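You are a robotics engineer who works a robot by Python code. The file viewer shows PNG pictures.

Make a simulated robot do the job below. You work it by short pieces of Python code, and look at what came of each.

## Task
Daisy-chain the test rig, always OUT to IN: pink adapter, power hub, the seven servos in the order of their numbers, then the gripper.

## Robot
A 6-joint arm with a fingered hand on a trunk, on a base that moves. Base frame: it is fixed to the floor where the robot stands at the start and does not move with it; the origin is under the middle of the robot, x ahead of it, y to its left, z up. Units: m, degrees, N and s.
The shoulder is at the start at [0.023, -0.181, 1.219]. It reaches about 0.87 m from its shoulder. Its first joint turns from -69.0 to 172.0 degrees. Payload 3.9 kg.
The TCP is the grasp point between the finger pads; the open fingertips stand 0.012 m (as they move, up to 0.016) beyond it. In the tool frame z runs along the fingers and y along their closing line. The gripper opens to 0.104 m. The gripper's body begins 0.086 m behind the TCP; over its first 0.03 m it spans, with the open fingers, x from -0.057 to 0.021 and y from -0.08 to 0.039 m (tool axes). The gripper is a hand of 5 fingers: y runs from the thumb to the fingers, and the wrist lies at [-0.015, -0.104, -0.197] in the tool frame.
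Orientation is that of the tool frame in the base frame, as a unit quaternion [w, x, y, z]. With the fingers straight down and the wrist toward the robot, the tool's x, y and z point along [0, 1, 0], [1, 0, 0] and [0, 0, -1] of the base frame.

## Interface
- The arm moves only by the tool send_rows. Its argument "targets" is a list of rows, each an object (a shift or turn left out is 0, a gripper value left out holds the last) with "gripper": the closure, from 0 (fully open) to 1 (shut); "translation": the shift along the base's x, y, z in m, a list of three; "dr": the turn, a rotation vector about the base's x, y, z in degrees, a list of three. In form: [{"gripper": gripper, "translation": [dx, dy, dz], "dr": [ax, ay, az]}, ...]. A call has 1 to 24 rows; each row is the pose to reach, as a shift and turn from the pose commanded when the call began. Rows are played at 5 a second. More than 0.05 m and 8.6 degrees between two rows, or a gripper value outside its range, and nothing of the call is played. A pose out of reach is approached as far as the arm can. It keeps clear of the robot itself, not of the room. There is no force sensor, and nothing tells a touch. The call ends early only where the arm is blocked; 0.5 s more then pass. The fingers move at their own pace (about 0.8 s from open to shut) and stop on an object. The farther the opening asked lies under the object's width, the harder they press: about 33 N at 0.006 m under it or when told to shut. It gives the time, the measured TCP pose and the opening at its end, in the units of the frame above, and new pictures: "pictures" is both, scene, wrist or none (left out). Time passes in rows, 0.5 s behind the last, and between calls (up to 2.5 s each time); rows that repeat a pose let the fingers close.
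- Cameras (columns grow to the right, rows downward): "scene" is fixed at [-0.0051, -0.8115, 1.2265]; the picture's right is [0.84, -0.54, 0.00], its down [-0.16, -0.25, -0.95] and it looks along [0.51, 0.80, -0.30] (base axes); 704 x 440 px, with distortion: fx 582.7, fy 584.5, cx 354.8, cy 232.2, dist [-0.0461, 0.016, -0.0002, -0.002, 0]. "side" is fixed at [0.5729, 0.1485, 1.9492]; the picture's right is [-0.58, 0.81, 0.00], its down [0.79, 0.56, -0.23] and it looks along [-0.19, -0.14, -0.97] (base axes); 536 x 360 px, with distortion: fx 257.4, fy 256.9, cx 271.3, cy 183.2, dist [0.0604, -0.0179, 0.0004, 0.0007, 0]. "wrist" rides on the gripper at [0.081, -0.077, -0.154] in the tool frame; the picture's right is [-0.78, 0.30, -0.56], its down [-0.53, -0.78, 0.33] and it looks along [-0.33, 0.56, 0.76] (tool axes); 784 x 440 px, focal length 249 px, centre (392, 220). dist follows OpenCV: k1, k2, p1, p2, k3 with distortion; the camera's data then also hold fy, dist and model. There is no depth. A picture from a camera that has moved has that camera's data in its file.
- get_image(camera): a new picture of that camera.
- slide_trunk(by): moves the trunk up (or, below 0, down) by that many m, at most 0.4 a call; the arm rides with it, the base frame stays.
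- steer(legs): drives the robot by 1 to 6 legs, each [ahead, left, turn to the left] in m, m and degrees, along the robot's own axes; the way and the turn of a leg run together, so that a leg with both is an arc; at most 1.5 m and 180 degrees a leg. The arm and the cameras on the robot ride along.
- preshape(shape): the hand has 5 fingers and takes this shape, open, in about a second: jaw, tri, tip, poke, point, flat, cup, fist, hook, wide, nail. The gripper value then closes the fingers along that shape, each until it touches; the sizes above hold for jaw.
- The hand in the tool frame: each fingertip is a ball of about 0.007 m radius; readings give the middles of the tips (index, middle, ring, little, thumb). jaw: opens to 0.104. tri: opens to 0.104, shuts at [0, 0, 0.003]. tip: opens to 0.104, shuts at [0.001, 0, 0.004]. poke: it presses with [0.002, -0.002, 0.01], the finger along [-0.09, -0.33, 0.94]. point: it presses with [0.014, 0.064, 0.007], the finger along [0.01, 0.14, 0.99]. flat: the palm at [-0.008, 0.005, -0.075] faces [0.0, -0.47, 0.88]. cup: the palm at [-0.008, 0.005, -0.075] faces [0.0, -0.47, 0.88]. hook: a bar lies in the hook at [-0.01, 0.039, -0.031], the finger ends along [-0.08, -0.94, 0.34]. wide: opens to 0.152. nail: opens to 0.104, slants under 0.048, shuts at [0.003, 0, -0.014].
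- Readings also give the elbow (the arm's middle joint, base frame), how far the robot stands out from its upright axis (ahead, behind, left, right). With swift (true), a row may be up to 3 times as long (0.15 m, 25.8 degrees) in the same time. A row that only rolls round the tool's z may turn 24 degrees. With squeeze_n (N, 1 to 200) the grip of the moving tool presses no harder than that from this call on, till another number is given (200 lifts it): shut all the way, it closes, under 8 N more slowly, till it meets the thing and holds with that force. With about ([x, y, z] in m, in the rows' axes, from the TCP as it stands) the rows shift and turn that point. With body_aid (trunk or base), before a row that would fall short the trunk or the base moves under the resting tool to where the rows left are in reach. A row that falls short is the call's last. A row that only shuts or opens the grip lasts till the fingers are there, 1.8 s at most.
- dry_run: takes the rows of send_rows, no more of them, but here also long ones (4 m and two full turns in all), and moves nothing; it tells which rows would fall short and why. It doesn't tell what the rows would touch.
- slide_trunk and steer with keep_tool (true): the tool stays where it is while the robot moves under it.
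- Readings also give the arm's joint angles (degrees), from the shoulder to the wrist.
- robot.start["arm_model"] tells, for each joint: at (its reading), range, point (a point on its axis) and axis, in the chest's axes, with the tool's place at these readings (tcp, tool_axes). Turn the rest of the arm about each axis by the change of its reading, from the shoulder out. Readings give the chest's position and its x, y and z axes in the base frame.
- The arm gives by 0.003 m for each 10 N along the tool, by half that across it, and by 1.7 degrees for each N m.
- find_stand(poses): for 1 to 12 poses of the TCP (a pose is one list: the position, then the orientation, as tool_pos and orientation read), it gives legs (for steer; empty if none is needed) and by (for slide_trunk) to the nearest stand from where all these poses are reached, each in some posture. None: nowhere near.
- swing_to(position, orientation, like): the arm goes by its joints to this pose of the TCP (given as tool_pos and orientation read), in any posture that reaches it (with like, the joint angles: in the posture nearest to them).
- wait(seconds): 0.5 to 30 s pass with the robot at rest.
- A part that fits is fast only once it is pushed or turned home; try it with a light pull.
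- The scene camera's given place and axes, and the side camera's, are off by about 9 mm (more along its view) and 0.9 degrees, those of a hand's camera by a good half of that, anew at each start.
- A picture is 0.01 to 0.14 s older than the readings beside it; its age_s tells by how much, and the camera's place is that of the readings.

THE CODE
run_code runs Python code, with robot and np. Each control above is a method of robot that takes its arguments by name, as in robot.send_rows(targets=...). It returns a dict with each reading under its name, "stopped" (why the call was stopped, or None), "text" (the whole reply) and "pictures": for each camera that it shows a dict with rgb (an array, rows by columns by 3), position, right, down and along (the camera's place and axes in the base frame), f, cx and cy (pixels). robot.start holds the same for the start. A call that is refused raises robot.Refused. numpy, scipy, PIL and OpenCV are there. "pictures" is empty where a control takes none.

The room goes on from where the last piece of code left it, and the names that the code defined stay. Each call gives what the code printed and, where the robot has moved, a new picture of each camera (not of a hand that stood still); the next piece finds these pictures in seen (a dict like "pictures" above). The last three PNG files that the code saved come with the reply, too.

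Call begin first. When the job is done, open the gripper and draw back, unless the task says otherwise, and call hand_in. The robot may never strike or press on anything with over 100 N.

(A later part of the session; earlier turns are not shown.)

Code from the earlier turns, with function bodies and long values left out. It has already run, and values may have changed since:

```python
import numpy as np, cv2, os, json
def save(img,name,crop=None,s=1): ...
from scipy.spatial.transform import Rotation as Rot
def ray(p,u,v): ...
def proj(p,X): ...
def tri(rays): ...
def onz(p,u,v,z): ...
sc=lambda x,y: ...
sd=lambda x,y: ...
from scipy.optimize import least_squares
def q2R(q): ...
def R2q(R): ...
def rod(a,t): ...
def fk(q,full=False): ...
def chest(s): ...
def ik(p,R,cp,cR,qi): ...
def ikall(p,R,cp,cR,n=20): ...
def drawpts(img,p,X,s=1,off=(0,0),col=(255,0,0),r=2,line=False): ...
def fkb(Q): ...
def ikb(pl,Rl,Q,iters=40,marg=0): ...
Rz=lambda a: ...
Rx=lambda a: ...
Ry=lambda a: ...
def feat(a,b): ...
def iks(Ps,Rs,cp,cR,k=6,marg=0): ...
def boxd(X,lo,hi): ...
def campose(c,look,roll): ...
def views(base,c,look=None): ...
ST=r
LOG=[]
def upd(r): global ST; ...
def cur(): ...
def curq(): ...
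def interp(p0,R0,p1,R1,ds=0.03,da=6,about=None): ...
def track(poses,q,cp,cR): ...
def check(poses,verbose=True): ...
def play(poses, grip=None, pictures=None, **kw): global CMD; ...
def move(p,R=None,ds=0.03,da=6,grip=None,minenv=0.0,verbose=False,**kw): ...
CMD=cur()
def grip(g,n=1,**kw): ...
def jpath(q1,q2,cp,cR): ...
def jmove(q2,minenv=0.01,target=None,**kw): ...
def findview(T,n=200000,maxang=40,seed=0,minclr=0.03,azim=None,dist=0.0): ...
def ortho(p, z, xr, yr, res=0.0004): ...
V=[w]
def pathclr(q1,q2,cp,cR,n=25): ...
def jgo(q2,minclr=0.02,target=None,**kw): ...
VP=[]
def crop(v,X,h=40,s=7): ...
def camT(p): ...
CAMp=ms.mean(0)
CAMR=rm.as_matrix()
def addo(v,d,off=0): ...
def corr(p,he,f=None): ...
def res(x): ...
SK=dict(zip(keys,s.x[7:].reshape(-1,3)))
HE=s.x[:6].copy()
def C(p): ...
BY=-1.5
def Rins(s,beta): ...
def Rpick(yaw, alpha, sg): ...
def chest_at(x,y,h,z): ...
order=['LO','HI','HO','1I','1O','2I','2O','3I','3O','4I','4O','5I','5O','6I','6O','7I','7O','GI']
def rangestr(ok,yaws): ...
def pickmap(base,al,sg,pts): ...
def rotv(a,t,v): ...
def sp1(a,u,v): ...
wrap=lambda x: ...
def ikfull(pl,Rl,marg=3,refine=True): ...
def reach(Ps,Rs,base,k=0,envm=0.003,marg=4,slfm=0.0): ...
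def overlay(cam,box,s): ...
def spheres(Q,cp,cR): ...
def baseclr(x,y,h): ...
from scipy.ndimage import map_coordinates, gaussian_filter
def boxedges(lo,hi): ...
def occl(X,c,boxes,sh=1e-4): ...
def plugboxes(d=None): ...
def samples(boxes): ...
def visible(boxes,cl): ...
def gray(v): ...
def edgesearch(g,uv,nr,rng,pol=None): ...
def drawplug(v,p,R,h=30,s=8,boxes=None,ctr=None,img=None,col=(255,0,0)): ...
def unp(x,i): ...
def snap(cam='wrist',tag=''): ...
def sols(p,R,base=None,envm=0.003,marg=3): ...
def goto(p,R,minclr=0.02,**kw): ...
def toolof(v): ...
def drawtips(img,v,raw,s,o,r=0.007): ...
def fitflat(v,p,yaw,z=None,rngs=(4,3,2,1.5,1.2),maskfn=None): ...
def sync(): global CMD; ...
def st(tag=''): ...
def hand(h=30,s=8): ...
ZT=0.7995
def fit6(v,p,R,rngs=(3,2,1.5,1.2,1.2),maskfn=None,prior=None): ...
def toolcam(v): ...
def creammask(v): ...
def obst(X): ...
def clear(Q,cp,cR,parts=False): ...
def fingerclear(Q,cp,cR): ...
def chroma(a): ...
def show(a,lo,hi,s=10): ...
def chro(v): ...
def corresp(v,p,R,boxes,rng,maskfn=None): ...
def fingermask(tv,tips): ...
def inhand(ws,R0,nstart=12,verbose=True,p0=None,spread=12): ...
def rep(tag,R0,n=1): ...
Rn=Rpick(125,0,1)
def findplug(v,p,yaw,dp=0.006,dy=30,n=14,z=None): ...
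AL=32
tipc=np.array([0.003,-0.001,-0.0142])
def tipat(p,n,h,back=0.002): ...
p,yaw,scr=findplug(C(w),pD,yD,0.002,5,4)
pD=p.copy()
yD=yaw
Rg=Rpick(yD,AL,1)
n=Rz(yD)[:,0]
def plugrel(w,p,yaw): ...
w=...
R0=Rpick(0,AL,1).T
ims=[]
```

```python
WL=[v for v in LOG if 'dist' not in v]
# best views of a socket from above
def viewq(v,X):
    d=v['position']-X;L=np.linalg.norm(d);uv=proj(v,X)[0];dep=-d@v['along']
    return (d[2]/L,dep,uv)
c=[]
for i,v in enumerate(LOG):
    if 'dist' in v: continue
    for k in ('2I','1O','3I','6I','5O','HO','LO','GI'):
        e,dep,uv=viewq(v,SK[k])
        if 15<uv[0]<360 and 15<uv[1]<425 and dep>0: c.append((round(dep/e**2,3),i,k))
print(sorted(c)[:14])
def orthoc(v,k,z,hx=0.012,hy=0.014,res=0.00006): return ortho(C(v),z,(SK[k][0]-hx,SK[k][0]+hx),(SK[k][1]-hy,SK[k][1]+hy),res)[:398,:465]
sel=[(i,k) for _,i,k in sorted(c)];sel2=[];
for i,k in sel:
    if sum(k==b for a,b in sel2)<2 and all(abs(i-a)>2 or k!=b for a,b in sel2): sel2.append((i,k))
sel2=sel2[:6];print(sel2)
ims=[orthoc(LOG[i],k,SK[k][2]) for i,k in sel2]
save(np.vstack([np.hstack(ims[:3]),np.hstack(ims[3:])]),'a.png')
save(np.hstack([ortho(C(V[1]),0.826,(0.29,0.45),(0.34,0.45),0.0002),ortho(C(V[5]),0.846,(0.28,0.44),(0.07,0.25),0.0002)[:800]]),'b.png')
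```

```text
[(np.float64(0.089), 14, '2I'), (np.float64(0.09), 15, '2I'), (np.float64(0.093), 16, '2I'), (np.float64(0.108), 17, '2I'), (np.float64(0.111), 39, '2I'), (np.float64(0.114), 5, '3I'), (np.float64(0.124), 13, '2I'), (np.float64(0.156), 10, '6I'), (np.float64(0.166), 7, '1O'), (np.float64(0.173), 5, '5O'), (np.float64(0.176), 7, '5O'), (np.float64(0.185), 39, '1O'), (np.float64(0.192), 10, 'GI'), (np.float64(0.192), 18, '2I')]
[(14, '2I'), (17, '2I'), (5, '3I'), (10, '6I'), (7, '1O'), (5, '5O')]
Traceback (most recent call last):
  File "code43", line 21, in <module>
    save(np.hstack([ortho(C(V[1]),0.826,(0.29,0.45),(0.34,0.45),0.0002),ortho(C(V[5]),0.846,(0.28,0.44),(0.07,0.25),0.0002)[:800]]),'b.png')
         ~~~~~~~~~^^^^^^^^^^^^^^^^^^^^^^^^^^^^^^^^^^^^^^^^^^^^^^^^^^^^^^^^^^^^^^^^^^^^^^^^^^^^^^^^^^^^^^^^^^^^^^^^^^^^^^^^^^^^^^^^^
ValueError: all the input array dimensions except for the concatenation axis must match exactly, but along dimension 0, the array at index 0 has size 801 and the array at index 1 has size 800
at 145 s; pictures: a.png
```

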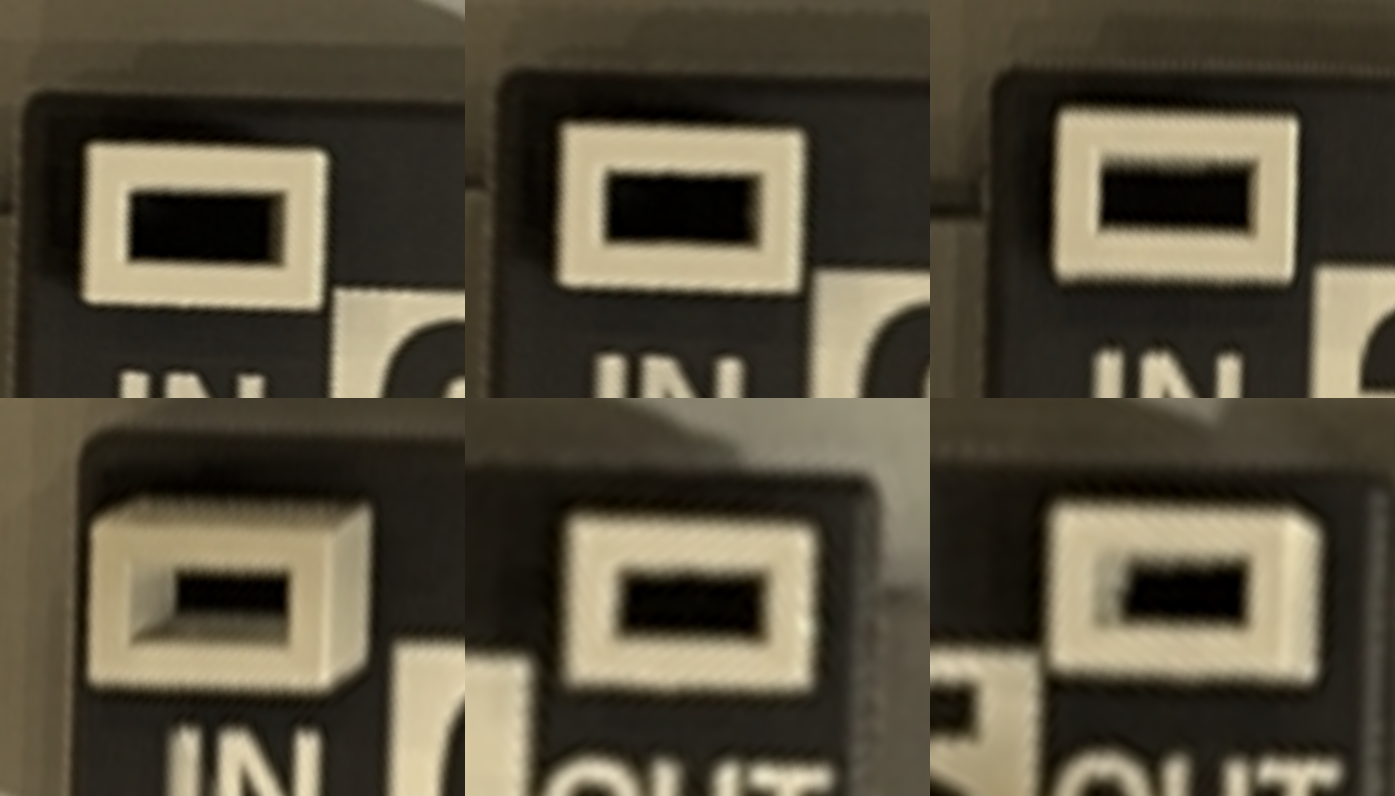

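```python
def grid(img,xr,yr,res,step=0.01):
    img=img.copy()
    for x in np.arange(np.ceil(xr[0]/step)*step,xr[1],step):
        r=int((xr[1]-x)/res);cv2.line(img,(0,r),(12,r),(255,255,0),1);cv2.putText(img,f'{x:.2f}',(14,r+4),0,0.35,(255,255,0),1)
    for y in np.arange(np.ceil(yr[0]/step)*step,yr[1],step):
        c=int((yr[1]-y)/res);cv2.line(img,(c,0),(c,12),(255,255,0),1);cv2.putText(img,f'{y:.2f}',(c-12,24),0,0.35,(255,255,0),1)
    return img
def og(v,z,xr,yr,res,step=0.01): return grid(ortho(v,z,xr,yr,res),xr,yr,res,step)
save(og(C(V[1]),0.825,(0.29,0.45),(0.34,0.45),0.0002),'a.png')
save(og(C(V[5]),0.845,(0.28,0.44),(0.07,0.26),0.0002),'b.png')
save(og(C(LOG[14]),0.845,(0.47,0.54),(0.07,0.16),0.0001),'c.png')
```

```text
at 145 s; pictures: a.png, b.png, c.png
```

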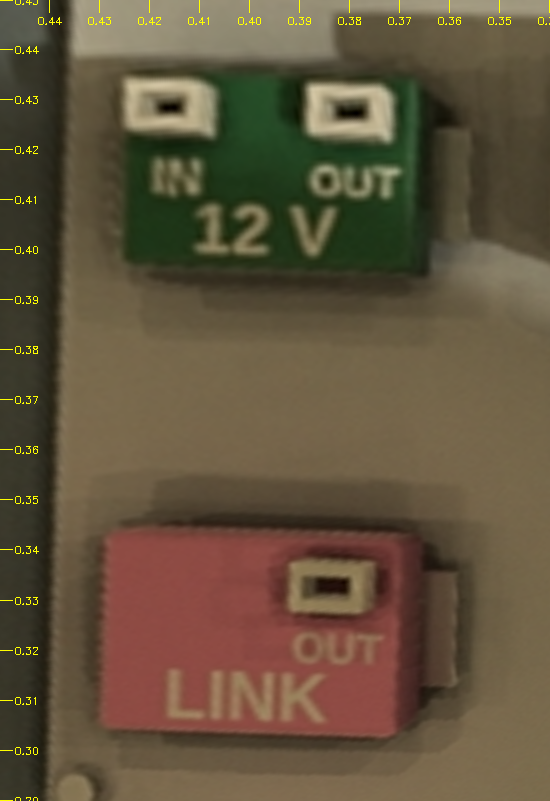

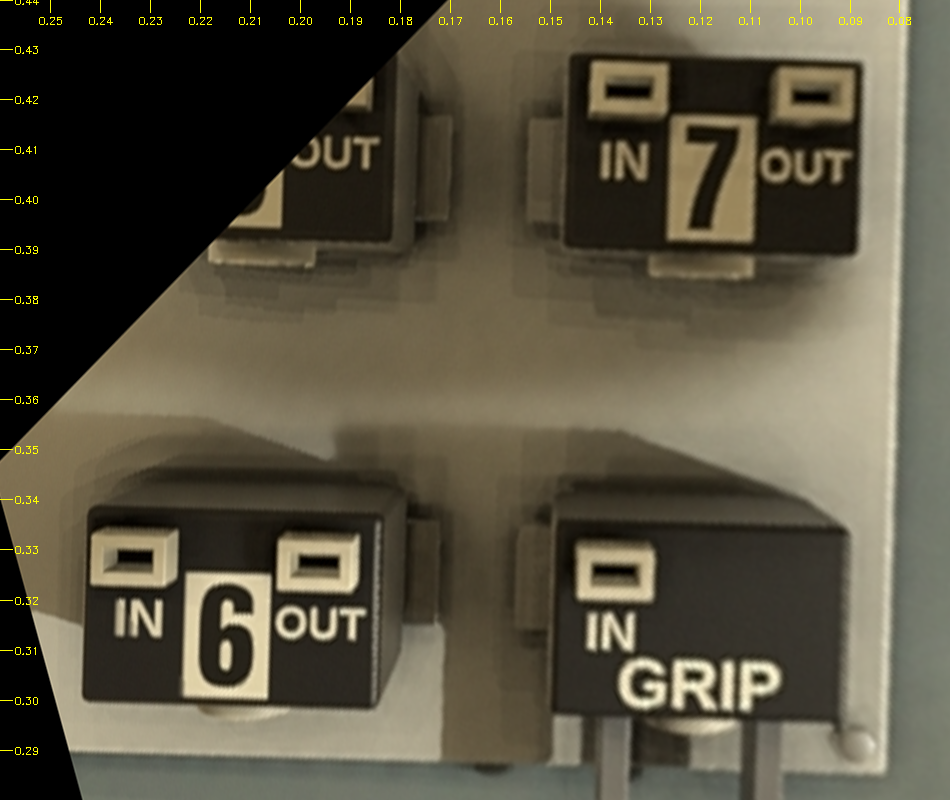

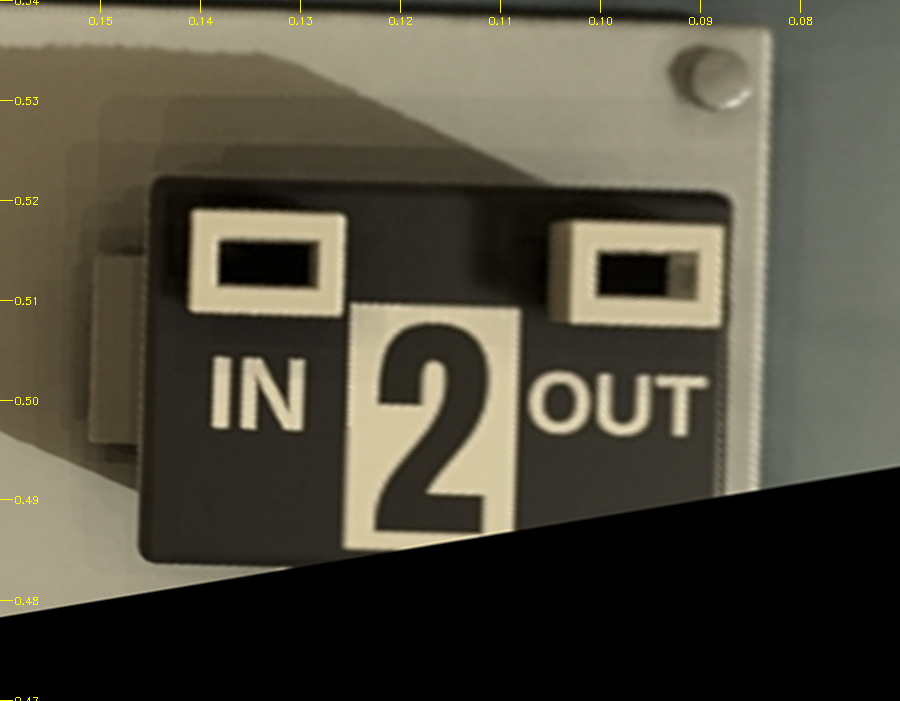

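```python
DN=list('1234567HLG');CELL={'4':(2,0),'1':(2,1),'2':(2,3),'H':(1,0),'5':(1,1),'3':(1,2),'7':(1,3),'L':(0,0),'6':(0,2),'G':(0,3)}
BO=np.array([0.3215,0.3985,0.0]);BR=Rz(BY)
# model vector (mm): 20 device xy, tops servo/hub/link/grip, dev sx sy, socket ox, half spacing, sx, sy, h, hole x, y, label x0,x1,hy, board x0,x1,y0,y1,ztop, link ox
M0=np.r_[np.array([[CELL[d][0]*95,-CELL[d][1]*93] for d in DN],float).ravel(),845,824,825,845,38,58,11,18,9.8,14.6,7,4.9,9.7,-18,6.5,8.5,-42,228,-330,48,807,11]
MN=['ts','th','tl','tg','dx','dy','ox','hs','sx','sy','sh','hx','hy','l0','l1','ly','bx0','bx1','by0','by1','bz','lox']
def model(m):
    P_=dict(zip(MN,m[20:]/1000));c=m[:20].reshape(-1,2)/1000;boxes=[];rects=[];sk={}
    for d,cc in zip(DN,c):
        top=P_[{'H':'th','L':'tl','G':'tg'}.get(d,'ts')]
        boxes.append((np.array([cc[0]-P_['dx']/2,cc[1]-P_['dy']/2,P_['bz']]),np.array([cc[0]+P_['dx']/2,cc[1]+P_['dy']/2,top]),'dev'))
        for nm,sg in (('I',1),('O',-1)):
            if d+nm not in order: continue
            s=np.array([cc[0]+(P_['lox'] if d=='L' else P_['ox']),cc[1]+sg*P_['hs'],top+P_['sh']]);sk[d+nm]=s
            boxes.append((s-[P_['sx']/2,P_['sy']/2,P_['sh']],s+[P_['sx']/2,P_['sy']/2,0],'sock'))
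            rects.append((s-[P_['hx']/2,P_['hy']/2,0],s+[P_['hx']/2,P_['hy']/2,0],'hole'))
        if d.isdigit(): rects.append((np.array([cc[0]+P_['l0'],cc[1]-P_['ly'],top+2e-4]),np.array([cc[0]+P_['l1'],cc[1]+P_['ly'],top+2e-4]),'label'))
    rects.append((np.array([P_['bx0'],P_['by0'],P_['bz']]),np.array([P_['bx1'],P_['by1'],P_['bz']]),'board'))
    return boxes,rects,sk
def msamples(m):
    boxes,rects,sk=model(m);X=[];T=[];N0=[];N1=[];K=[];up=np.array([0,0,1.])
    for lo,hi,k in boxes:
        for a,b,n0,n1 in boxedges(lo,hi):
            if k=='dev' and (n0[2]<0 or n1[2]<0): continue
            for s in ((0.3,0.5,0.7) if k=='sock' else (0.15,0.32,0.5,0.68,0.85)): X.append(a+(b-a)*s);T.append(b-a);N0.append(n0);N1.append(n1);K.append(k if not(n0[2]<0 or n1[2]<0) else 'foot')
    for lo,hi,k in rects:
        cs=[lo,np.array([hi[0],lo[1],lo[2]]),hi,np.array([lo[0],hi[1],lo[2]])];ns=[(0,-1,0),(1,0,0),(0,1,0),(-1,0,0)]
        for i in range(4):
            a,b=cs[i],cs[(i+1)%4]
            for s in {'hole':(0.35,0.65),'label':(0.15,0.38,0.62,0.85),'board':np.linspace(0.05,0.95,12)}[k]: X.append(a+(b-a)*s);T.append(b-a);N0.append(np.array(ns[i],float));N1.append(up);K.append(k)
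    return np.array(X),np.array(T),np.array(N0),np.array(N1),np.array(K)
X00,_,MN0,MN1,MK=msamples(M0);MJ=np.stack([msamples(M0+np.eye(len(M0))[i])[0]-X00 for i in range(len(M0))],-1);MT=msamples(M0)[1]
MX=lambda m:X00+MJ@(m-M0)
HM=np.zeros((440,784),np.uint8);cv2.fillPoly(HM,[np.array([[470,170],[560,205],[670,283],[784,285],[784,440],[565,440],[490,335],[440,368],[368,340],[368,255],[392,235],[420,195]])],1)
def bcorr(v,m,rng,extra=None):
    boxes=[b[:2] for b in model(m)[0]];X=MX(m);cl=(v['position']-BO)@BR
    D=cl-X;D/=np.linalg.norm(D,axis=1)[:,None];f0=(D*MN0).sum(1);f1=(D*MN1).sum(1)
    Xw=BO+X@BR.T;dep=(Xw-v['position'])@v['along'];uv=proj(v,Xw)
    flat=(MK=='hole')|(MK=='label')|(MK=='board')
    vis=np.where(flat,f1>0.2,(f0>0)|(f1>0))&(dep>0.02)&(uv[:,0]>4)&(uv[:,0]<779)&(uv[:,1]>4)&(uv[:,1]<435)
    idx=np.nonzero(vis)[0];idx=idx[HM[uv[idx,1].astype(int),uv[idx,0].astype(int)]==0];idx=idx[~occl(X[idx],cl,boxes)]
    uv=uv[idx];tg=proj(v,Xw[idx]+0.01*MT[idx]@BR.T)-uv;L=np.linalg.norm(tg,axis=1)*100;tg/=np.linalg.norm(tg,axis=1)[:,None];nr=np.c_[-tg[:,1],tg[:,0]]
    k=MK[idx];fl=flat[idx]
    o=np.where(fl[:,None],MN0[idx],(MN0+MN1)[idx]);out=proj(v,Xw[idx]+1e-4*o@BR.T)-uv;nr*=np.sign((out*nr).sum(1)+1e-12)[:,None]
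    sil=((f0[idx]<=0)|(f1[idx]<=0))&~fl
    pol=np.zeros(len(idx));pol[(k=='label')|(k=='board')|((k=='sock')&sil)]=-1;pol[k=='hole']=1;pol[(k=='dev')&sil]=1
    g=gray(v)
    if '_s' not in v: v['_s']=np.sqrt(g+10)*20
    off,mag=edgesearch(v['_s'],uv,nr,rng,pol)
    w=np.clip((mag-8)/30,0,1)*np.minimum(1,L/7)
    w*=np.select([k=='dev',k=='board',k=='hole',(k=='sock')&~sil],[0.45*sil,0.3,0.6,0.3],1.0)
    w[(k=='foot')&sil]=0
    return idx,uv+nr*off[:,None],nr,w,pol
def setpose(v,d):
    q=dict(v);c,Rc=camT(v);R=Rot.from_rotvec(d[3:6],degrees=True).as_matrix();tp=c+Rc@np.array([0,0.03,0.18])
    c2=tp+R@(c-tp)+d[:3]/1000;R2=R@Rc;q.update(position=c2,right=R2[:,0],down=R2[:,1],along=R2[:,2]);return q
def locate(v,m,rngs=(5,3,2,1.5,1.2),d0=None,sig=(3,0.6),bias=0.0):
    d=np.zeros(6) if d0 is None else d0.copy();gray(v);v['_s']=np.sqrt(v['_g']+10)*20;Xw=BO+MX(m)@BR.T
    for rng in rngs:
        idx,t,nr,w,pol=bcorr(setpose(v,d),m,rng)
        f=lambda d:np.r_[w*(((proj(setpose(v,d),Xw[idx])-t)*nr).sum(1)-bias*pol),d[:3]/sig[0]*0.3,d[3:]/sig[1]*0.3]
        s=least_squares(f,d,loss='cauchy',f_scale=0.25*rng);d=s.x
    r=s.fun[:-6]/np.maximum(w,1e-6);return d,np.sum(w*np.exp(-0.5*(r/0.4)**2)),w.sum(),s
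def drawboard(v,m,s=2,box=(0,0,500,440)):
    x0,y0,x1,y1=box;img=cv2.resize(v['rgb'][y0:y1,x0:x1],None,fx=s,fy=s,interpolation=cv2.INTER_CUBIC)
    idx,t,nr,w,pol=bcorr(v,m,1.2);return drawpts(img,v,BO+MX(m)[idx]@BR.T,s,(x0,y0),(255,0,0),1)
use=[0]+[i for i,v in enumerate(LOG) if any(v is x for x in V+VP)]+[13,14,18,39,40,41,46,47]
use=[i for i in dict.fromkeys(use) if 'dist' not in LOG[i]];print(use)
CV={i:C(LOG[i]) for i in use};DD={}
for i in use:
    d,sc1,sw,_=locate(CV[i],M0);DD[i]=d;print(i,np.round(d,2),round(sc1),round(sw))
save(np.hstack([drawboard(setpose(CV[i],DD[i]),M0,box=(0,0,420,440)) for i in (use[3],use[6])]),'a.png')
```

```text
[0, 5, 6, 7, 8, 9, 10, 11, 12, 13, 14, 18, 39, 40, 41, 47]
0 [21.83  3.43 -4.89 -0.42  2.49  0.14] 215 339
5 [-0.83 -0.29 -0.65 -0.06 -0.33  0.  ] 93 157
6 [-1.36  0.17  1.98 -1.15 -0.8  -0.15] 91 140
7 [ 2.08 -0.61 -3.15 -0.43  1.53  0.3 ] 132 208
8 [ 2.42 -1.66 -0.98  0.21  1.43  0.19] 146 242
9 [ 0.9   0.3   2.73 -0.11  0.45  0.14] 76 131
10 [-0.73 -1.05 -0.87  0.03 -0.87  0.63] 91 140
11 [-0.52  2.66  1.48 -0.32  0.17  0.9 ] 135 195
12 [-0.46  1.28  0.8  -0.42  0.15  0.38] 40 61
13 [ 1.93 -0.75 -5.99 -0.78  4.21  0.24] 35 52
14 [-0.88 -1.69 -5.19 -1.2   5.2   0.34] 32 48
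18 [ 2.41 -1.61  1.07  0.33  0.26  0.19] 36 60
39 [ 2.34 -0.66 -3.22  0.05  0.55  0.15] 42 57
40 [ 3.54 -3.3   3.22 -0.62  0.58  0.37] 66 88
41 [ 1.71 -2.    0.67 -0.22  0.01  0.24] 57 75
47 [ 3.11 -3.54  1.72 -0.47  0.43  0.23] 55 68
at 145 s; pictures: a.png
```

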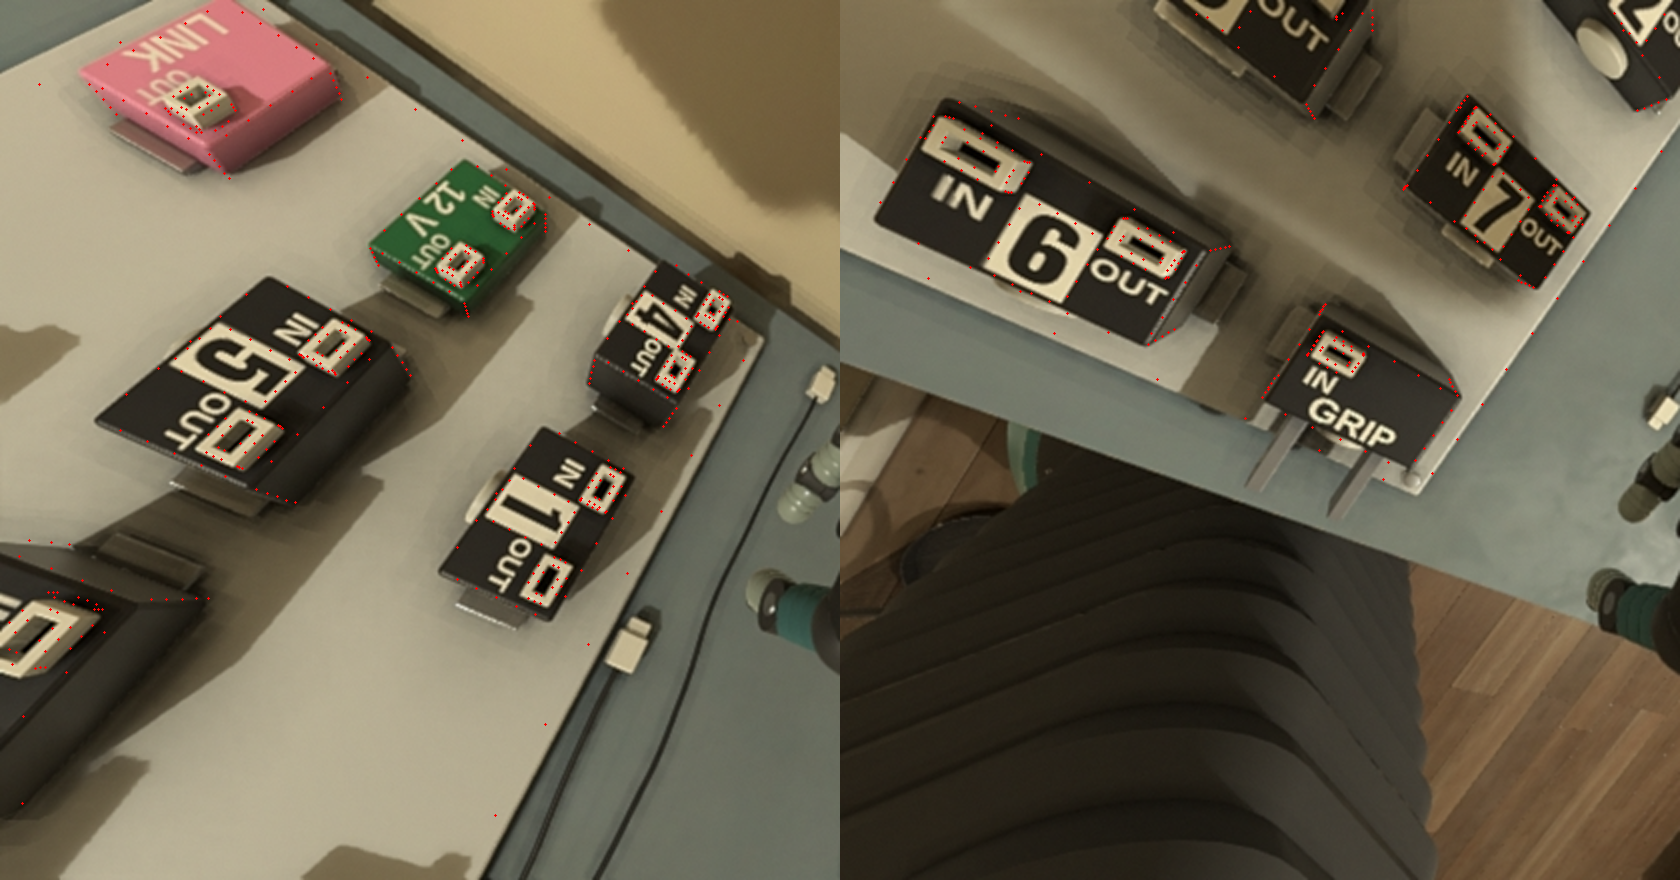

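```python
M=M0.copy();M[20+MN.index('bx0')]=-37;M[20+MN.index('bx1')]=232;M[20+MN.index('by0')]=-328
def mkcam(raw,he,f,d):
    v=corr(raw,he,f);v['cx']=391.5+he[6] if len(he)>6 else 391.5;v['cy']=219.5+he[7] if len(he)>6 else 219.5
    return setpose(v,d)
for i in use: gray(LOG[i]);LOG[i]['_s']=np.sqrt(LOG[i]['_g']+10)*20
def BA(use,M,G,DD,rngs,sig=(0.8,0.15)):
    # G: he xyz(mm), he rot(deg), df, bias
    nm=len(M);ng=len(G);Mp=M0.copy();sM=np.r_[[1.5]*20,[3]*(nm-20)];sM[20+16:20+20]=20;sG=np.array([5,5,5,.6,.6,.6,2,.3])
    cam=lambda i,G,d:mkcam(LOG[i],np.r_[G[:3]/1000,np.radians(G[3:6])],249.3+G[6],d)
    for rng in rngs:
        cs={i:bcorr(cam(i,G,DD[i]),M,rng) for i in use}
        for it in range(3):
            N=nm+ng+6*len(use);H=np.zeros((N,N));b=np.zeros(N);tot=[]
            for j,i in enumerate(use):
                idx,t,nr,w,pol=cs[i];Xw=BO+MX(M)[idx]@BR.T
                f=lambda G,d,Xw:((proj(cam(i,G,d),Xw)-t)*nr).sum(1)-G[7]*pol
                r=f(G,DD[i],Xw);JX=np.stack([(f(G,DD[i],Xw+e*1e-5)-r)/1e-5 for e in np.eye(3)],1)@BR
                J=np.zeros((len(r),N));J[:,:nm]=np.einsum('ni,nim->nm',JX,MJ[idx])
                for k in range(ng): J[:,nm+k]=(f(G+np.eye(ng)[k]*1e-3,DD[i],Xw)-r)/1e-3
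                for k in range(6): J[:,nm+ng+6*j+k]=(f(G,DD[i]+np.eye(6)[k]*1e-3,Xw)-r)/1e-3
                ww=w**2/(1+(r/(0.3*rng))**2)/0.5**2;H+=J.T@(J*ww[:,None]);b-=J.T@(ww*r);tot.append(r[w>0.5])
            sg=np.r_[sM,sG,np.tile([sig[0]]*3+[sig[1]]*3,len(use))];x=np.r_[M-Mp,G,np.concatenate([DD[i] for i in use])]
            dx=np.linalg.solve(H+np.diag(1/sg**2),b-x/sg**2);M=M+dx[:nm];G=G+dx[nm:nm+ng]
            for j,i in enumerate(use): DD[i]=DD[i]+dx[nm+ng+6*j:nm+ng+6*j+6]
        tot=np.concatenate(tot);print(rng,np.median(np.abs(tot)),np.round(G,2))
    return M,G,DD,np.sqrt(np.diag(np.linalg.inv(H+np.diag(1/sg**2))))
G=np.r_[HE[:3]*1000,np.degrees(HE[3:6]),0.7,0]
DD={i:np.zeros(6) for i in use}
M,G,DD,SD=BA(use,M,G,DD,(5,4,3,3,2,2,1.5,1.5,1.2,1.2))
print(dict(zip(DN,np.round(M[:20].reshape(-1,2)-M0[:20].reshape(-1,2),2).tolist())));print(dict(zip(MN,np.round(M[20:],2).tolist())));print(SD[len(M):len(M)+8])
for i in use: print(i,np.round(DD[i],2))
```

```text
5 0.23843866539972808 [-2.43 -2.8  -0.09  0.45  0.13 -0.06  0.25  0.45]
4 0.19718591886520392 [-2.39 -2.65  0.13  0.46  0.12 -0.05  0.07  0.43]
3 0.1828502238061935 [-2.43 -2.62  0.17  0.46  0.13 -0.03  0.02  0.43]
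3 0.180784043991325 [-2.44 -2.63  0.2   0.46  0.13 -0.03  0.    0.43]
2 0.16492818766195624 [-2.43 -2.62  0.24  0.45  0.13 -0.01 -0.11  0.42]
2 0.16190525030563963 [-2.44 -2.62  0.25  0.45  0.14 -0.01 -0.14  0.42]
1.5 0.1523619589972896 [-2.41 -2.63  0.3   0.44  0.14 -0.   -0.23  0.41]
1.5 0.15206534614191708 [-2.42 -2.63  0.31  0.44  0.14  0.   -0.26  0.41]
1.2 0.11294596344388269 [-2.42 -2.63  0.36  0.44  0.14  0.01 -0.31  0.38]
1.2 0.11240350384235315 [-2.42 -2.64  0.38  0.43  0.14  0.01 -0.34  0.39]
{'1': [-1.22, 1.59], '2': [-0.71, -0.25], '3': [0.22, 0.43], '4': [-1.38, 2.48], '5': [0.07, 1.3], '6': [1.41, 0.21], '7': [0.46, -0.39], 'H': [-0.24, 2.03], 'L': [0.68, 1.43], 'G': [1.55, -0.88]}
{'ts': 844.12, 'th': 821.96, 'tl': 824.43, 'tg': 844.03, 'dx': 38.96, 'dy': 58.83, 'ox': 10.84, 'hs': 17.96, 'sx': 9.59, 'sy': 14.25, 'sh': 6.69, 'hx': 4.53, 'hy': 9.77, 'l0': -17.3, 'l1': 7.16, 'ly': 8.36, 'bx0': -34.65, 'bx1': 233.64, 'by0': -329.32, 'by1': 51.45, 'bz': 806.66, 'lox': 11.64}
[0.443  0.3212 0.4868 0.0596 0.0555 0.0527 0.3296 0.035 ]
0 [0.12 0.   0.22 0.02 0.01 0.  ]
5 [-0.81 -0.37 -0.17  0.04 -0.03 -0.06]
6 [-0.64 -0.3  -0.32  0.01  0.06  0.06]
7 [-0.07 -0.08 -0.62 -0.13 -0.03 -0.03]
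8 [ 0.67 -1.53  0.74 -0.01  0.07  0.  ]
9 [ 0.19  0.43  0.76  0.02  0.07 -0.04]
10 [ 0.23 -0.52 -0.83 -0.1   0.03 -0.01]
11 [-0.98  0.93  0.64 -0.02 -0.    0.09]
12 [-0.53  1.32 -0.11 -0.01 -0.16  0.07]
13 [-0.36 -0.27 -0.35 -0.03 -0.    0.03]
14 [ 0.43 -0.8   0.4  -0.01  0.03  0.01]
18 [ 0.47 -0.74  0.17 -0.04 -0.02  0.09]
39 [ 0.47 -0.37 -0.9  -0.04 -0.07  0.02]
40 [ 0.41  0.23  0.66  0.06  0.06 -0.05]
41 [-0.51 -0.31  0.06  0.    0.02  0.02]
47 [ 0.58  0.12 -0.    0.    0.02 -0.09]
at 145 s; pictures: none, as the robot has not moved
```

```python
cc=M[:20].reshape(-1,2);gr=np.array([[CELL[d][0]*94,-CELL[d][1]*94] for d in DN],float)
s=least_squares(lambda x:((gr*x[3])@Rz(x[2])[:2,:2].T+x[:2]-cc).ravel(),[0,0,0,1]);print(s.x,np.round(s.fun,2))
BO=BO+BR@np.r_[s.x[:2]/1000,0];BY=BY+s.x[2];BR=Rz(BY)
for k,d in (('bx0',0),('bx1',0),('by0',1),('by1',1)): M[20+MN.index(k)]-=s.x[d]
M[:20]=gr.ravel()*s.x[3];M[20+MN.index('lox')]=M[20+MN.index('ox')]
M[16]+=0.3
HE=np.r_[G[:3]/1000,np.radians(G[3:6])];FF=249.3+G[6];EB=G[7]
def C(p): return corr(p,HE,FF)
def toolcam(v):
    q={k:v[k] for k in('rgb',)};q.update(position=CAMp,right=CAMR[:,0],down=CAMR[:,1],along=CAMR[:,2],f=FF,cx=391.5,cy=219.5)
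    return corr(q,HE,FF)
SK={k:BO+BR@v for k,v in model(M)[2].items()};print(BY,{k:np.round(SK[k],4).tolist() for k in order})
PD=np.array([0.014,0.012,0.0076,0.0065,0.0091,0.0038])
ims=[]
tp,tR=CMD;c=tp+tR@tipc+[0,0,0.05]
for al,yw in ((32,110),(0,110),(0,70)):
    R=Rpick(yw,al,1);move(c-R@tipc,R,minenv=0.0);ims.append(rep(f'{al} {yw}',R0,3)[0])
save(np.hstack(ims),'a.png')
```

```text
[0.813  1.78   0.1736 0.9984] [ 0.01 -0.09  0.07  0.06  0.01 -0.06 -0.12 -0.13 -0.13 -0.08 -0.03 -0.12  0.05 -0.09 -0.1   0.03  0.13  0.35  0.11  0.12]
-1.3264494383393863 {'LO': [0.3331, 0.382, 0.8311], 'HI': [0.4274, 0.4158, 0.8286], 'HO': [0.4266, 0.3799, 0.8286], '1I': [0.5191, 0.3198, 0.8508], '1O': [0.5183, 0.2839, 0.8508], '2I': [0.5147, 0.1322, 0.8508], '2O': [0.5139, 0.0962, 0.8508], '3I': [0.4231, 0.2281, 0.8508], '3O': [0.4223, 0.1922, 0.8508], '4I': [0.5213, 0.4136, 0.8508], '4O': [0.5204, 0.3777, 0.8508], '5I': [0.4253, 0.322, 0.8508], '5O': [0.4244, 0.2861, 0.8508], '6I': [0.3293, 0.2303, 0.8508], '6O': [0.3284, 0.1944, 0.8508], '7I': [0.4209, 0.1343, 0.8508], '7O': [0.4201, 0.0984, 0.8508], 'GI': [0.3271, 0.1365, 0.8507]}
32 110 dp [ 0.6 -0.2  0.1] w 0.0067 [0.0043, 0.0063, -0.0141] [0.0032, -0.0157, -0.0149]
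   fit 28.5 p [  4.36  -5.24 -12.59] mid [-1.5  0.3  1.4] rpy [28.2 -0.4  6.1] px [396.14 271.42]
0 110 dp [ 0.   1.5 -0.7] w 0.0066 [0.0043, 0.0063, -0.0141] [0.0032, -0.0157, -0.0149]
   fit 30.5 p [  4.05  -4.58 -11.57] mid [-1.9  1.1  1.9] rpy [23.7  4.3  3.5] px [395.91 271.04]
0 70 dp [-1.  -0.1 -0.8] w 0.0066 [0.0043, 0.0063, -0.0141] [0.0032, -0.0157, -0.0149]
   fit 30.1 p [  4.09  -4.97 -11.7 ] mid [-1.8  0.8  2.1] rpy [23.1  1.1  5.1] px [395.82 271.48]
at 149 s; pictures: scene, wrist, side, a.png
```

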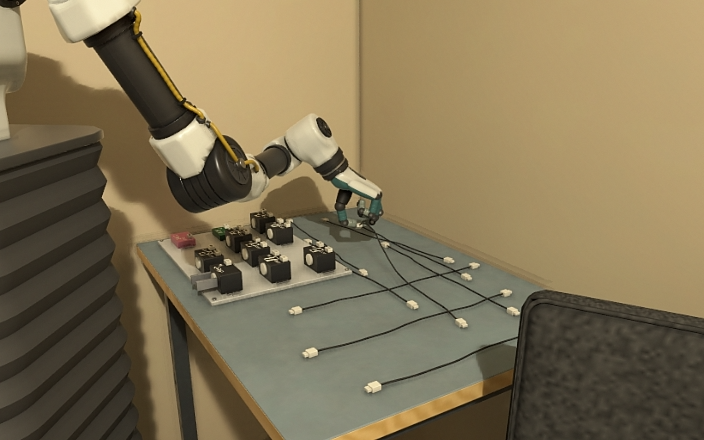

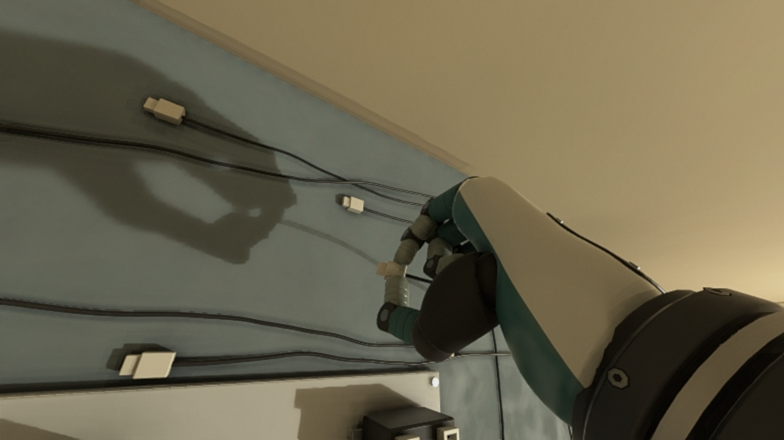

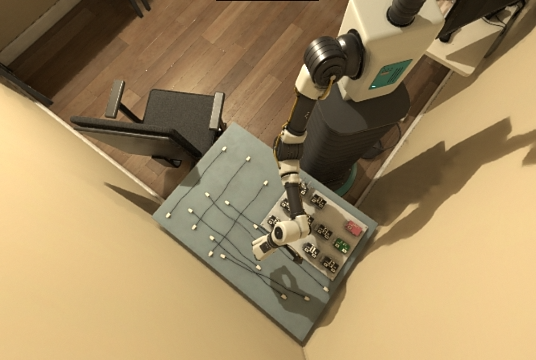

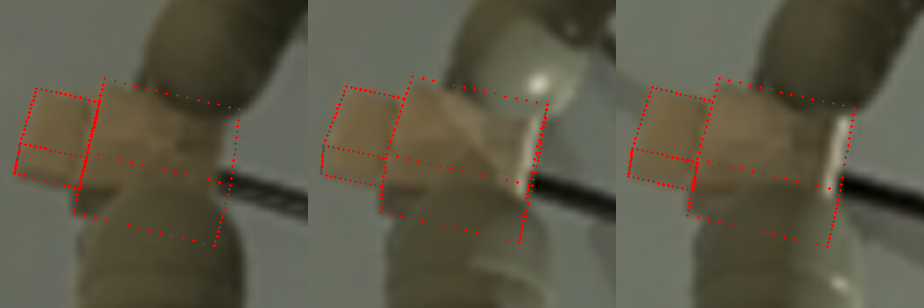

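```python
avg=np.mean([v['rgb'].astype(float) for v in LOG[-3:]],0);avg2=np.mean([v['rgb'].astype(float) for v in LOG[-6:-3]],0)
roi=np.s_[250:292,372:416]
rows=[]
for a in (avg,avg2):
    rows.append(np.hstack([show(a[roi],30,170),show(a[...,1][roi],40,140),show(chroma(a)[roi],-5,30),show(((a[...,0]-a[...,2])/a.sum(-1))[roi],0,0.3)]))
save(np.vstack(rows),'a.png')
```

```text
code48:6: RuntimeWarning: invalid value encountered in divide
  rows.append(np.hstack([show(a[roi],30,170),show(a[...,1][roi],40,140),show(chroma(a)[roi],-5,30),show(((a[...,0]-a[...,2])/a.sum(-1))[roi],0,0.3)]))
at 149 s; pictures: a.png
```

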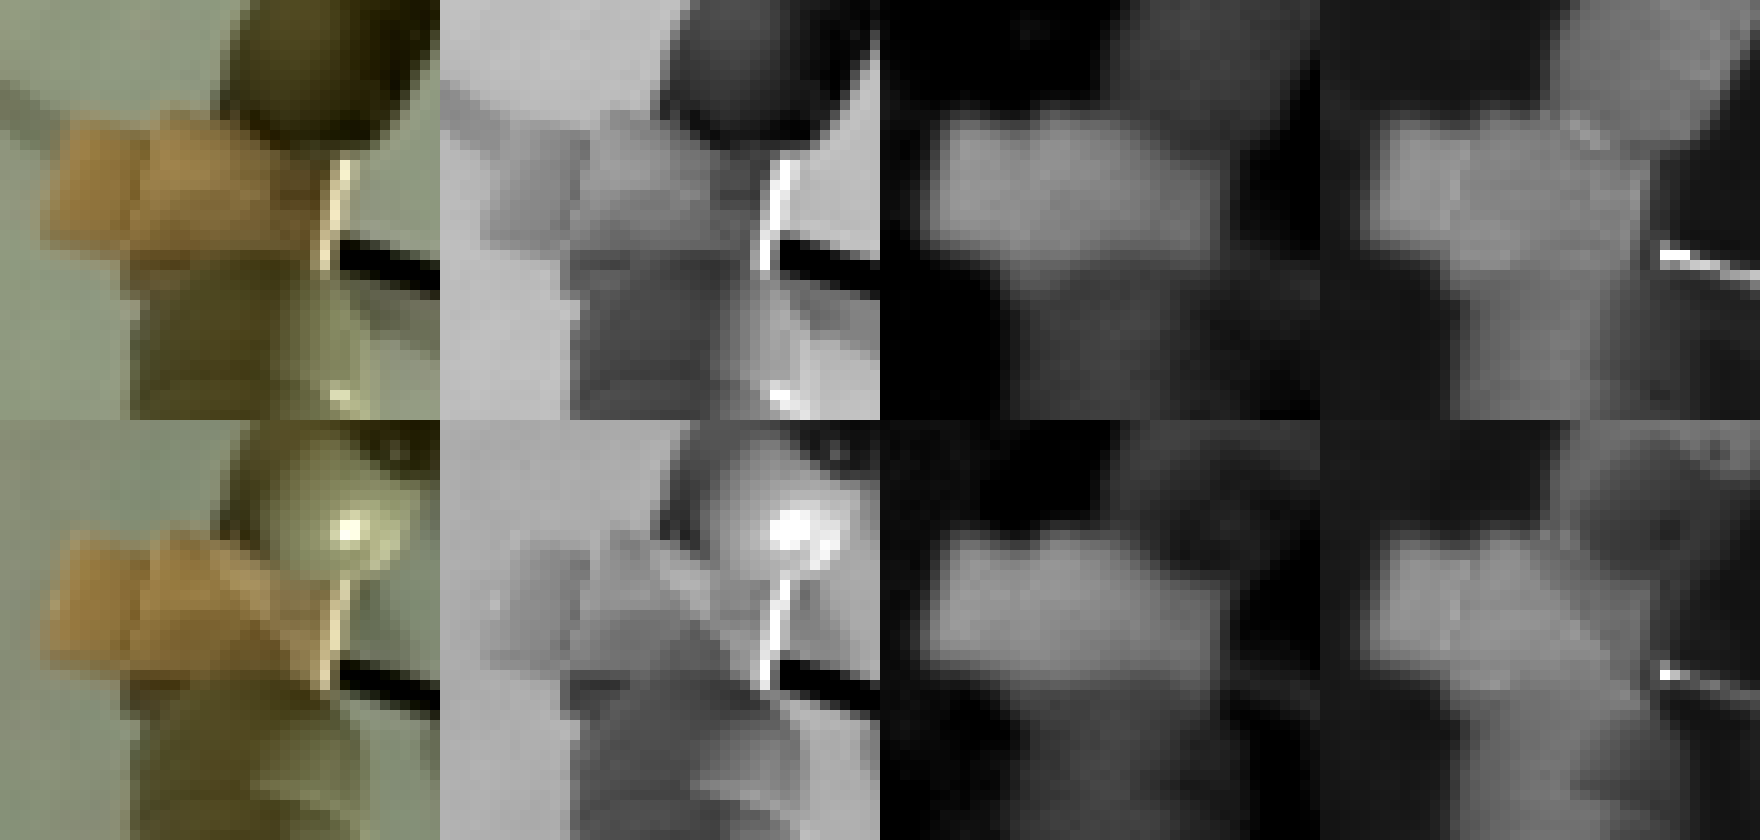

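```python
def lum(v):
    if '_l' not in v: v['_l']=np.log(gaussian_filter(v['rgb'].astype(float)@[0.3,0.59,0.11],0.45)+15)*100
    return v['_l']
def corresp(v,p,R,boxes,rng,maskfn=None):
    cl=(v['position']-p)@R;X,T,vis,f0,f1,N0,N1=visible(boxes,cl)
    idx=np.nonzero(vis)[0];Xw=p+X[idx]@R.T;uv=proj(v,Xw);tg=proj(v,Xw+0.01*T[idx]@R.T)-uv;L=np.linalg.norm(tg,axis=1)*100;tg/=np.linalg.norm(tg,axis=1)[:,None]
    nr=np.c_[-tg[:,1],tg[:,0]]
    out=proj(v,Xw+1e-4*(N0+N1)[idx]@R.T)-uv;nr*=np.sign((out*nr).sum(1)+1e-12)[:,None]
    sil=(f0[idx]<=0)|(f1[idx]<=0)
    Xo=X[idx]+3e-4*(N0+N1)[idx];far=Xo+(Xo-cl)*0.5
    outl=sil&~occl(far,cl,boxes,0)
    off,mag=edgesearch(lum(v),uv,nr,rng,None);w=np.clip((mag-2.5)/10,0,1)*np.where(outl,1,0.7)
    if rng>1.6:
        offc,magc=edgesearch(chro(v),uv,nr,rng,np.full(len(uv),-1));wc=np.clip((magc-4)/12,0,1)
        off=np.where(outl,offc+0.2,off);w=np.where(outl,wc,w*0.4)
    # edges that bound a face seen almost edge-on coincide with their neighbours
    thin=np.minimum(np.abs(f0[idx]),np.abs(f1[idx]))<0.12
    w=w*np.sqrt(np.minimum(L/10,1.5))*np.where(thin,0.5,1)*(L>2)
    if maskfn is not None: w=w*maskfn(uv,Xw)
    return idx,uv+nr*off[:,None],nr,w
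def fingermask(tv,tips):
    D0=(np.array([0,0.95,-0.3]),np.array([0,-1,0]))
    def fn(uv,Xw):
        w=np.ones(len(uv));D=Xw-tv['position'];D=D/np.linalg.norm(D,axis=1)[:,None]
        for t,r,d in ((tips[0],0.0072,D0[0]),(tips[4],0.0082,D0[1])):
            for s in (0,0.004,0.008,0.012,0.016,0.02):
                w[np.linalg.norm(np.cross(D,t+d*s-tv['position']),axis=1)<r]=0
        return w
    return fn
def avgv(ws):
    v={k:x for k,x in ws[0].items() if k[0]!='_'};v['rgb']=np.mean([x['rgb'].astype(float) for x in ws],0).astype(np.float32);return v
def inhand(groups,R0,nstart=8,verbose=True,p0=None,spread=7,rs_=8,ymid=None):
    if isinstance(groups[0],dict): groups=[groups]
    tvs=[toolcam(avgv(g)) for g in groups];tips=np.mean([g[0]['tips'] for g in groups],0);mid=(tips[0]+tips[4])/2
    B=plugboxes();X=list(samples(B))[0];mf=fingermask(tvs[0],tips);rs=np.random.RandomState(0);best=[]
    for i in range(nstart):
        Ri=R0@Rot.from_rotvec(rs.randn(3)*spread*np.array([1,0.7,0.5])*(i>0),degrees=True).as_matrix()
        pi=(mid+R0@[0.002,0,-0.004] if p0 is None else p0)+R0@(rs.randn(3)*[0.001,0.0004,0.0005])*(i>0)
        pose=lambda x:(pi+x[:3]/1000,Rot.from_rotvec(x[3:],degrees=True).as_matrix()@Ri);x=np.zeros(6)
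        for it,rng in enumerate((3,2,1.5,1.2,1.0,1.0)):
            cs=[corresp(tv,*pose(x),B,rng,mf) for tv in tvs];k=0.2 if it<2 else 1
            def f(x):
                p,R=pose(x);r=[w*((proj(tv,p+X[idx]@R.T)-t)*nr).sum(1)/np.sqrt(len(tvs)) for tv,(idx,t,nr,w) in zip(tvs,cs)]
                return np.r_[np.concatenate(r),0.4*np.r_[((p-mid)@R[:,1])/0.0006,((p-mid)@R[:,2]+0.0042)/0.0015,Rot.from_matrix(Ri.T@R if it<2 else R0.T@R).as_rotvec(degrees=True)/(rs_*k)]]
            s=least_squares(f,x,loss='soft_l1',f_scale=0.3);x=s.x
        w=np.concatenate([c[3] for c in cs]);r=s.fun[:len(w)]*np.sqrt(len(tvs))/np.maximum(w,1e-6)
        best.append((np.sum(w*np.exp(-0.5*(r/0.35)**2))/len(tvs),*pose(x)))
    best.sort(key=lambda b:-b[0])
    if verbose:
        for s_,p_,R_ in best[:4]: print('  ',round(s_,1),'p',np.round(p_*1000,2),'mid',np.round((mid-p_)@R_*1000,1),'rpy',np.round(Rot.from_matrix(R0.T@R_).as_rotvec(degrees=True),1))
    return best,tvs[-1]
def crop(v,X,h=40,s=7,gain=None):
    u,vv=np.round(proj(v,X)[0]).astype(int)
    M_=np.array([[s,0,-(u-h)*s+(s-1)/2],[0,s,-(vv-h)*s+(s-1)/2]],float)
    im=cv2.warpAffine(v['rgb'].astype(np.float32),M_,(2*h*s,2*h*s),flags=cv2.INTER_CUBIC)
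    g=min(2.2,230/np.percentile(im,99)) if gain is None else gain
    return np.clip(im*g,0,255).astype(np.uint8),(u-h,vv-h)
ims=[]
W2=[i for i,v in enumerate(LOG) if 'dist' not in v];print(W2[-22:])
for g in ([[LOG[W2[-14]]]],[[LOG[W2[-13]]]],[[LOG[W2[-12]]]],[LOG[-9:-6]],[LOG[-6:-3]],[LOG[-9:-6],LOG[-6:-3],LOG[-3:]]):
    print(g[0][0]['tips'][[0,4]].ravel());best,tv=inhand(g,R0,nstart=6);ims.append(drawplug(tv,*best[0][1:],h=22,s=10))
save(np.vstack([np.hstack(ims[:3]),np.hstack(ims[3:])]),'a.png')
```

```text
[37, 38, 39, 40, 41, 42, 43, 44, 45, 47, 48, 49, 50, 51, 52, 53, 54, 55, 56, 57, 58, 59]
[ 0.0014  0.0205 -0.0139  0.0029 -0.0205 -0.0149]
   53.7 p [  3.17  -0.83 -10.8 ] mid [-2.6 -0.6  2.7] rpy [ 1.6 -3.8  2.7]
   53.7 p [  3.19  -1.   -11.21] mid [-2.6 -0.9  2.2] rpy [1.4 0.3 0.7]
   53.6 p [  3.2   -1.01 -11.24] mid [-2.6 -0.9  2.1] rpy [1.4 0.3 0.8]
   53.6 p [  3.21  -1.02 -11.26] mid [-2.6 -0.9  2.1] rpy [1.4 0.2 0.8]
[ 0.0045  0.0058 -0.0124  0.0029 -0.0192 -0.0157]
   38.9 p [  4.    -6.3  -10.87] mid [-2.   0.4  2.5] rpy [-0.7  1.2  2.1]
   38.8 p [  4.01  -6.28 -10.9 ] mid [-2.   0.4  2.5] rpy [-1.1  1.4  2.2]
   38.7 p [  4.01  -6.28 -10.91] mid [-2.   0.4  2.5] rpy [-1.1  1.5  2.3]
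   38.7 p [  4.01  -6.28 -10.91] mid [-2.   0.4  2.5] rpy [-1.1  1.5  2.3]
[ 0.0043  0.0063 -0.0141  0.0027 -0.0162 -0.0163]
   31.6 p [  4.34  -4.93 -11.58] mid [-2.7  0.3  2.5] rpy [1.1 2.6 5.5]
   31.5 p [  4.34  -4.9  -11.56] mid [-2.7  0.4  2.5] rpy [0.9 2.3 5.7]
   30.3 p [  4.34  -4.91 -11.54] mid [-2.7  0.3  2.6] rpy [-0.6  2.   5.7]
   28.5 p [  4.41  -4.85 -11.19] mid [-2.7  0.4  3.1] rpy [-0.7 -2.8  7.6]
[ 0.0043  0.0063 -0.0141  0.0032 -0.0157 -0.0149]
   20.0 p [ 3.3  -3.94 -9.53] mid [-2.3  1.   4.4] rpy [1.  1.5 4.8]
   19.9 p [ 3.28 -3.96 -9.55] mid [-2.4  1.   4.3] rpy [0.7 2.6 4.2]
   19.8 p [ 3.28 -3.93 -9.52] mid [-2.3  1.   4.4] rpy [0.8 2.2 4.5]
   19.7 p [ 3.29 -3.93 -9.53] mid [-2.3  1.   4.4] rpy [0.8 2.3 4.5]
[ 0.0043  0.0063 -0.0141  0.0032 -0.0157 -0.0149]
   12.3 p [  3.55  -4.81 -10.47] mid [-2.   0.4  3.5] rpy [6.5 1.4 3. ]
   12.3 p [  3.56  -4.82 -10.48] mid [-2.   0.4  3.4] rpy [6.5 1.4 3. ]
   12.3 p [  3.55  -4.81 -10.47] mid [-2.   0.4  3.5] rpy [6.4 1.4 3. ]
   9.4 p [  3.58  -4.83 -10.42] mid [-2.   0.4  3.5] rpy [6.4 0.5 3.1]
[ 0.0043  0.0063 -0.0141  0.0032 -0.0157 -0.0149]
   14.0 p [ 3.34 -4.43 -9.97] mid [-2.1  0.7  4. ] rpy [4.1 1.4 3.4]
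   13.9 p [ 3.33 -4.41 -9.96] mid [-2.1  0.7  4. ] rpy [3.8 1.4 3.5]
   13.5 p [  3.39  -4.46 -10.03] mid [-2.1  0.6  3.9] rpy [4.  1.4 3.5]
   13.5 p [  3.39  -4.46 -10.02] mid [-2.1  0.6  3.9] rpy [4.1 1.4 3.5]
at 149 s; pictures: a.png
```

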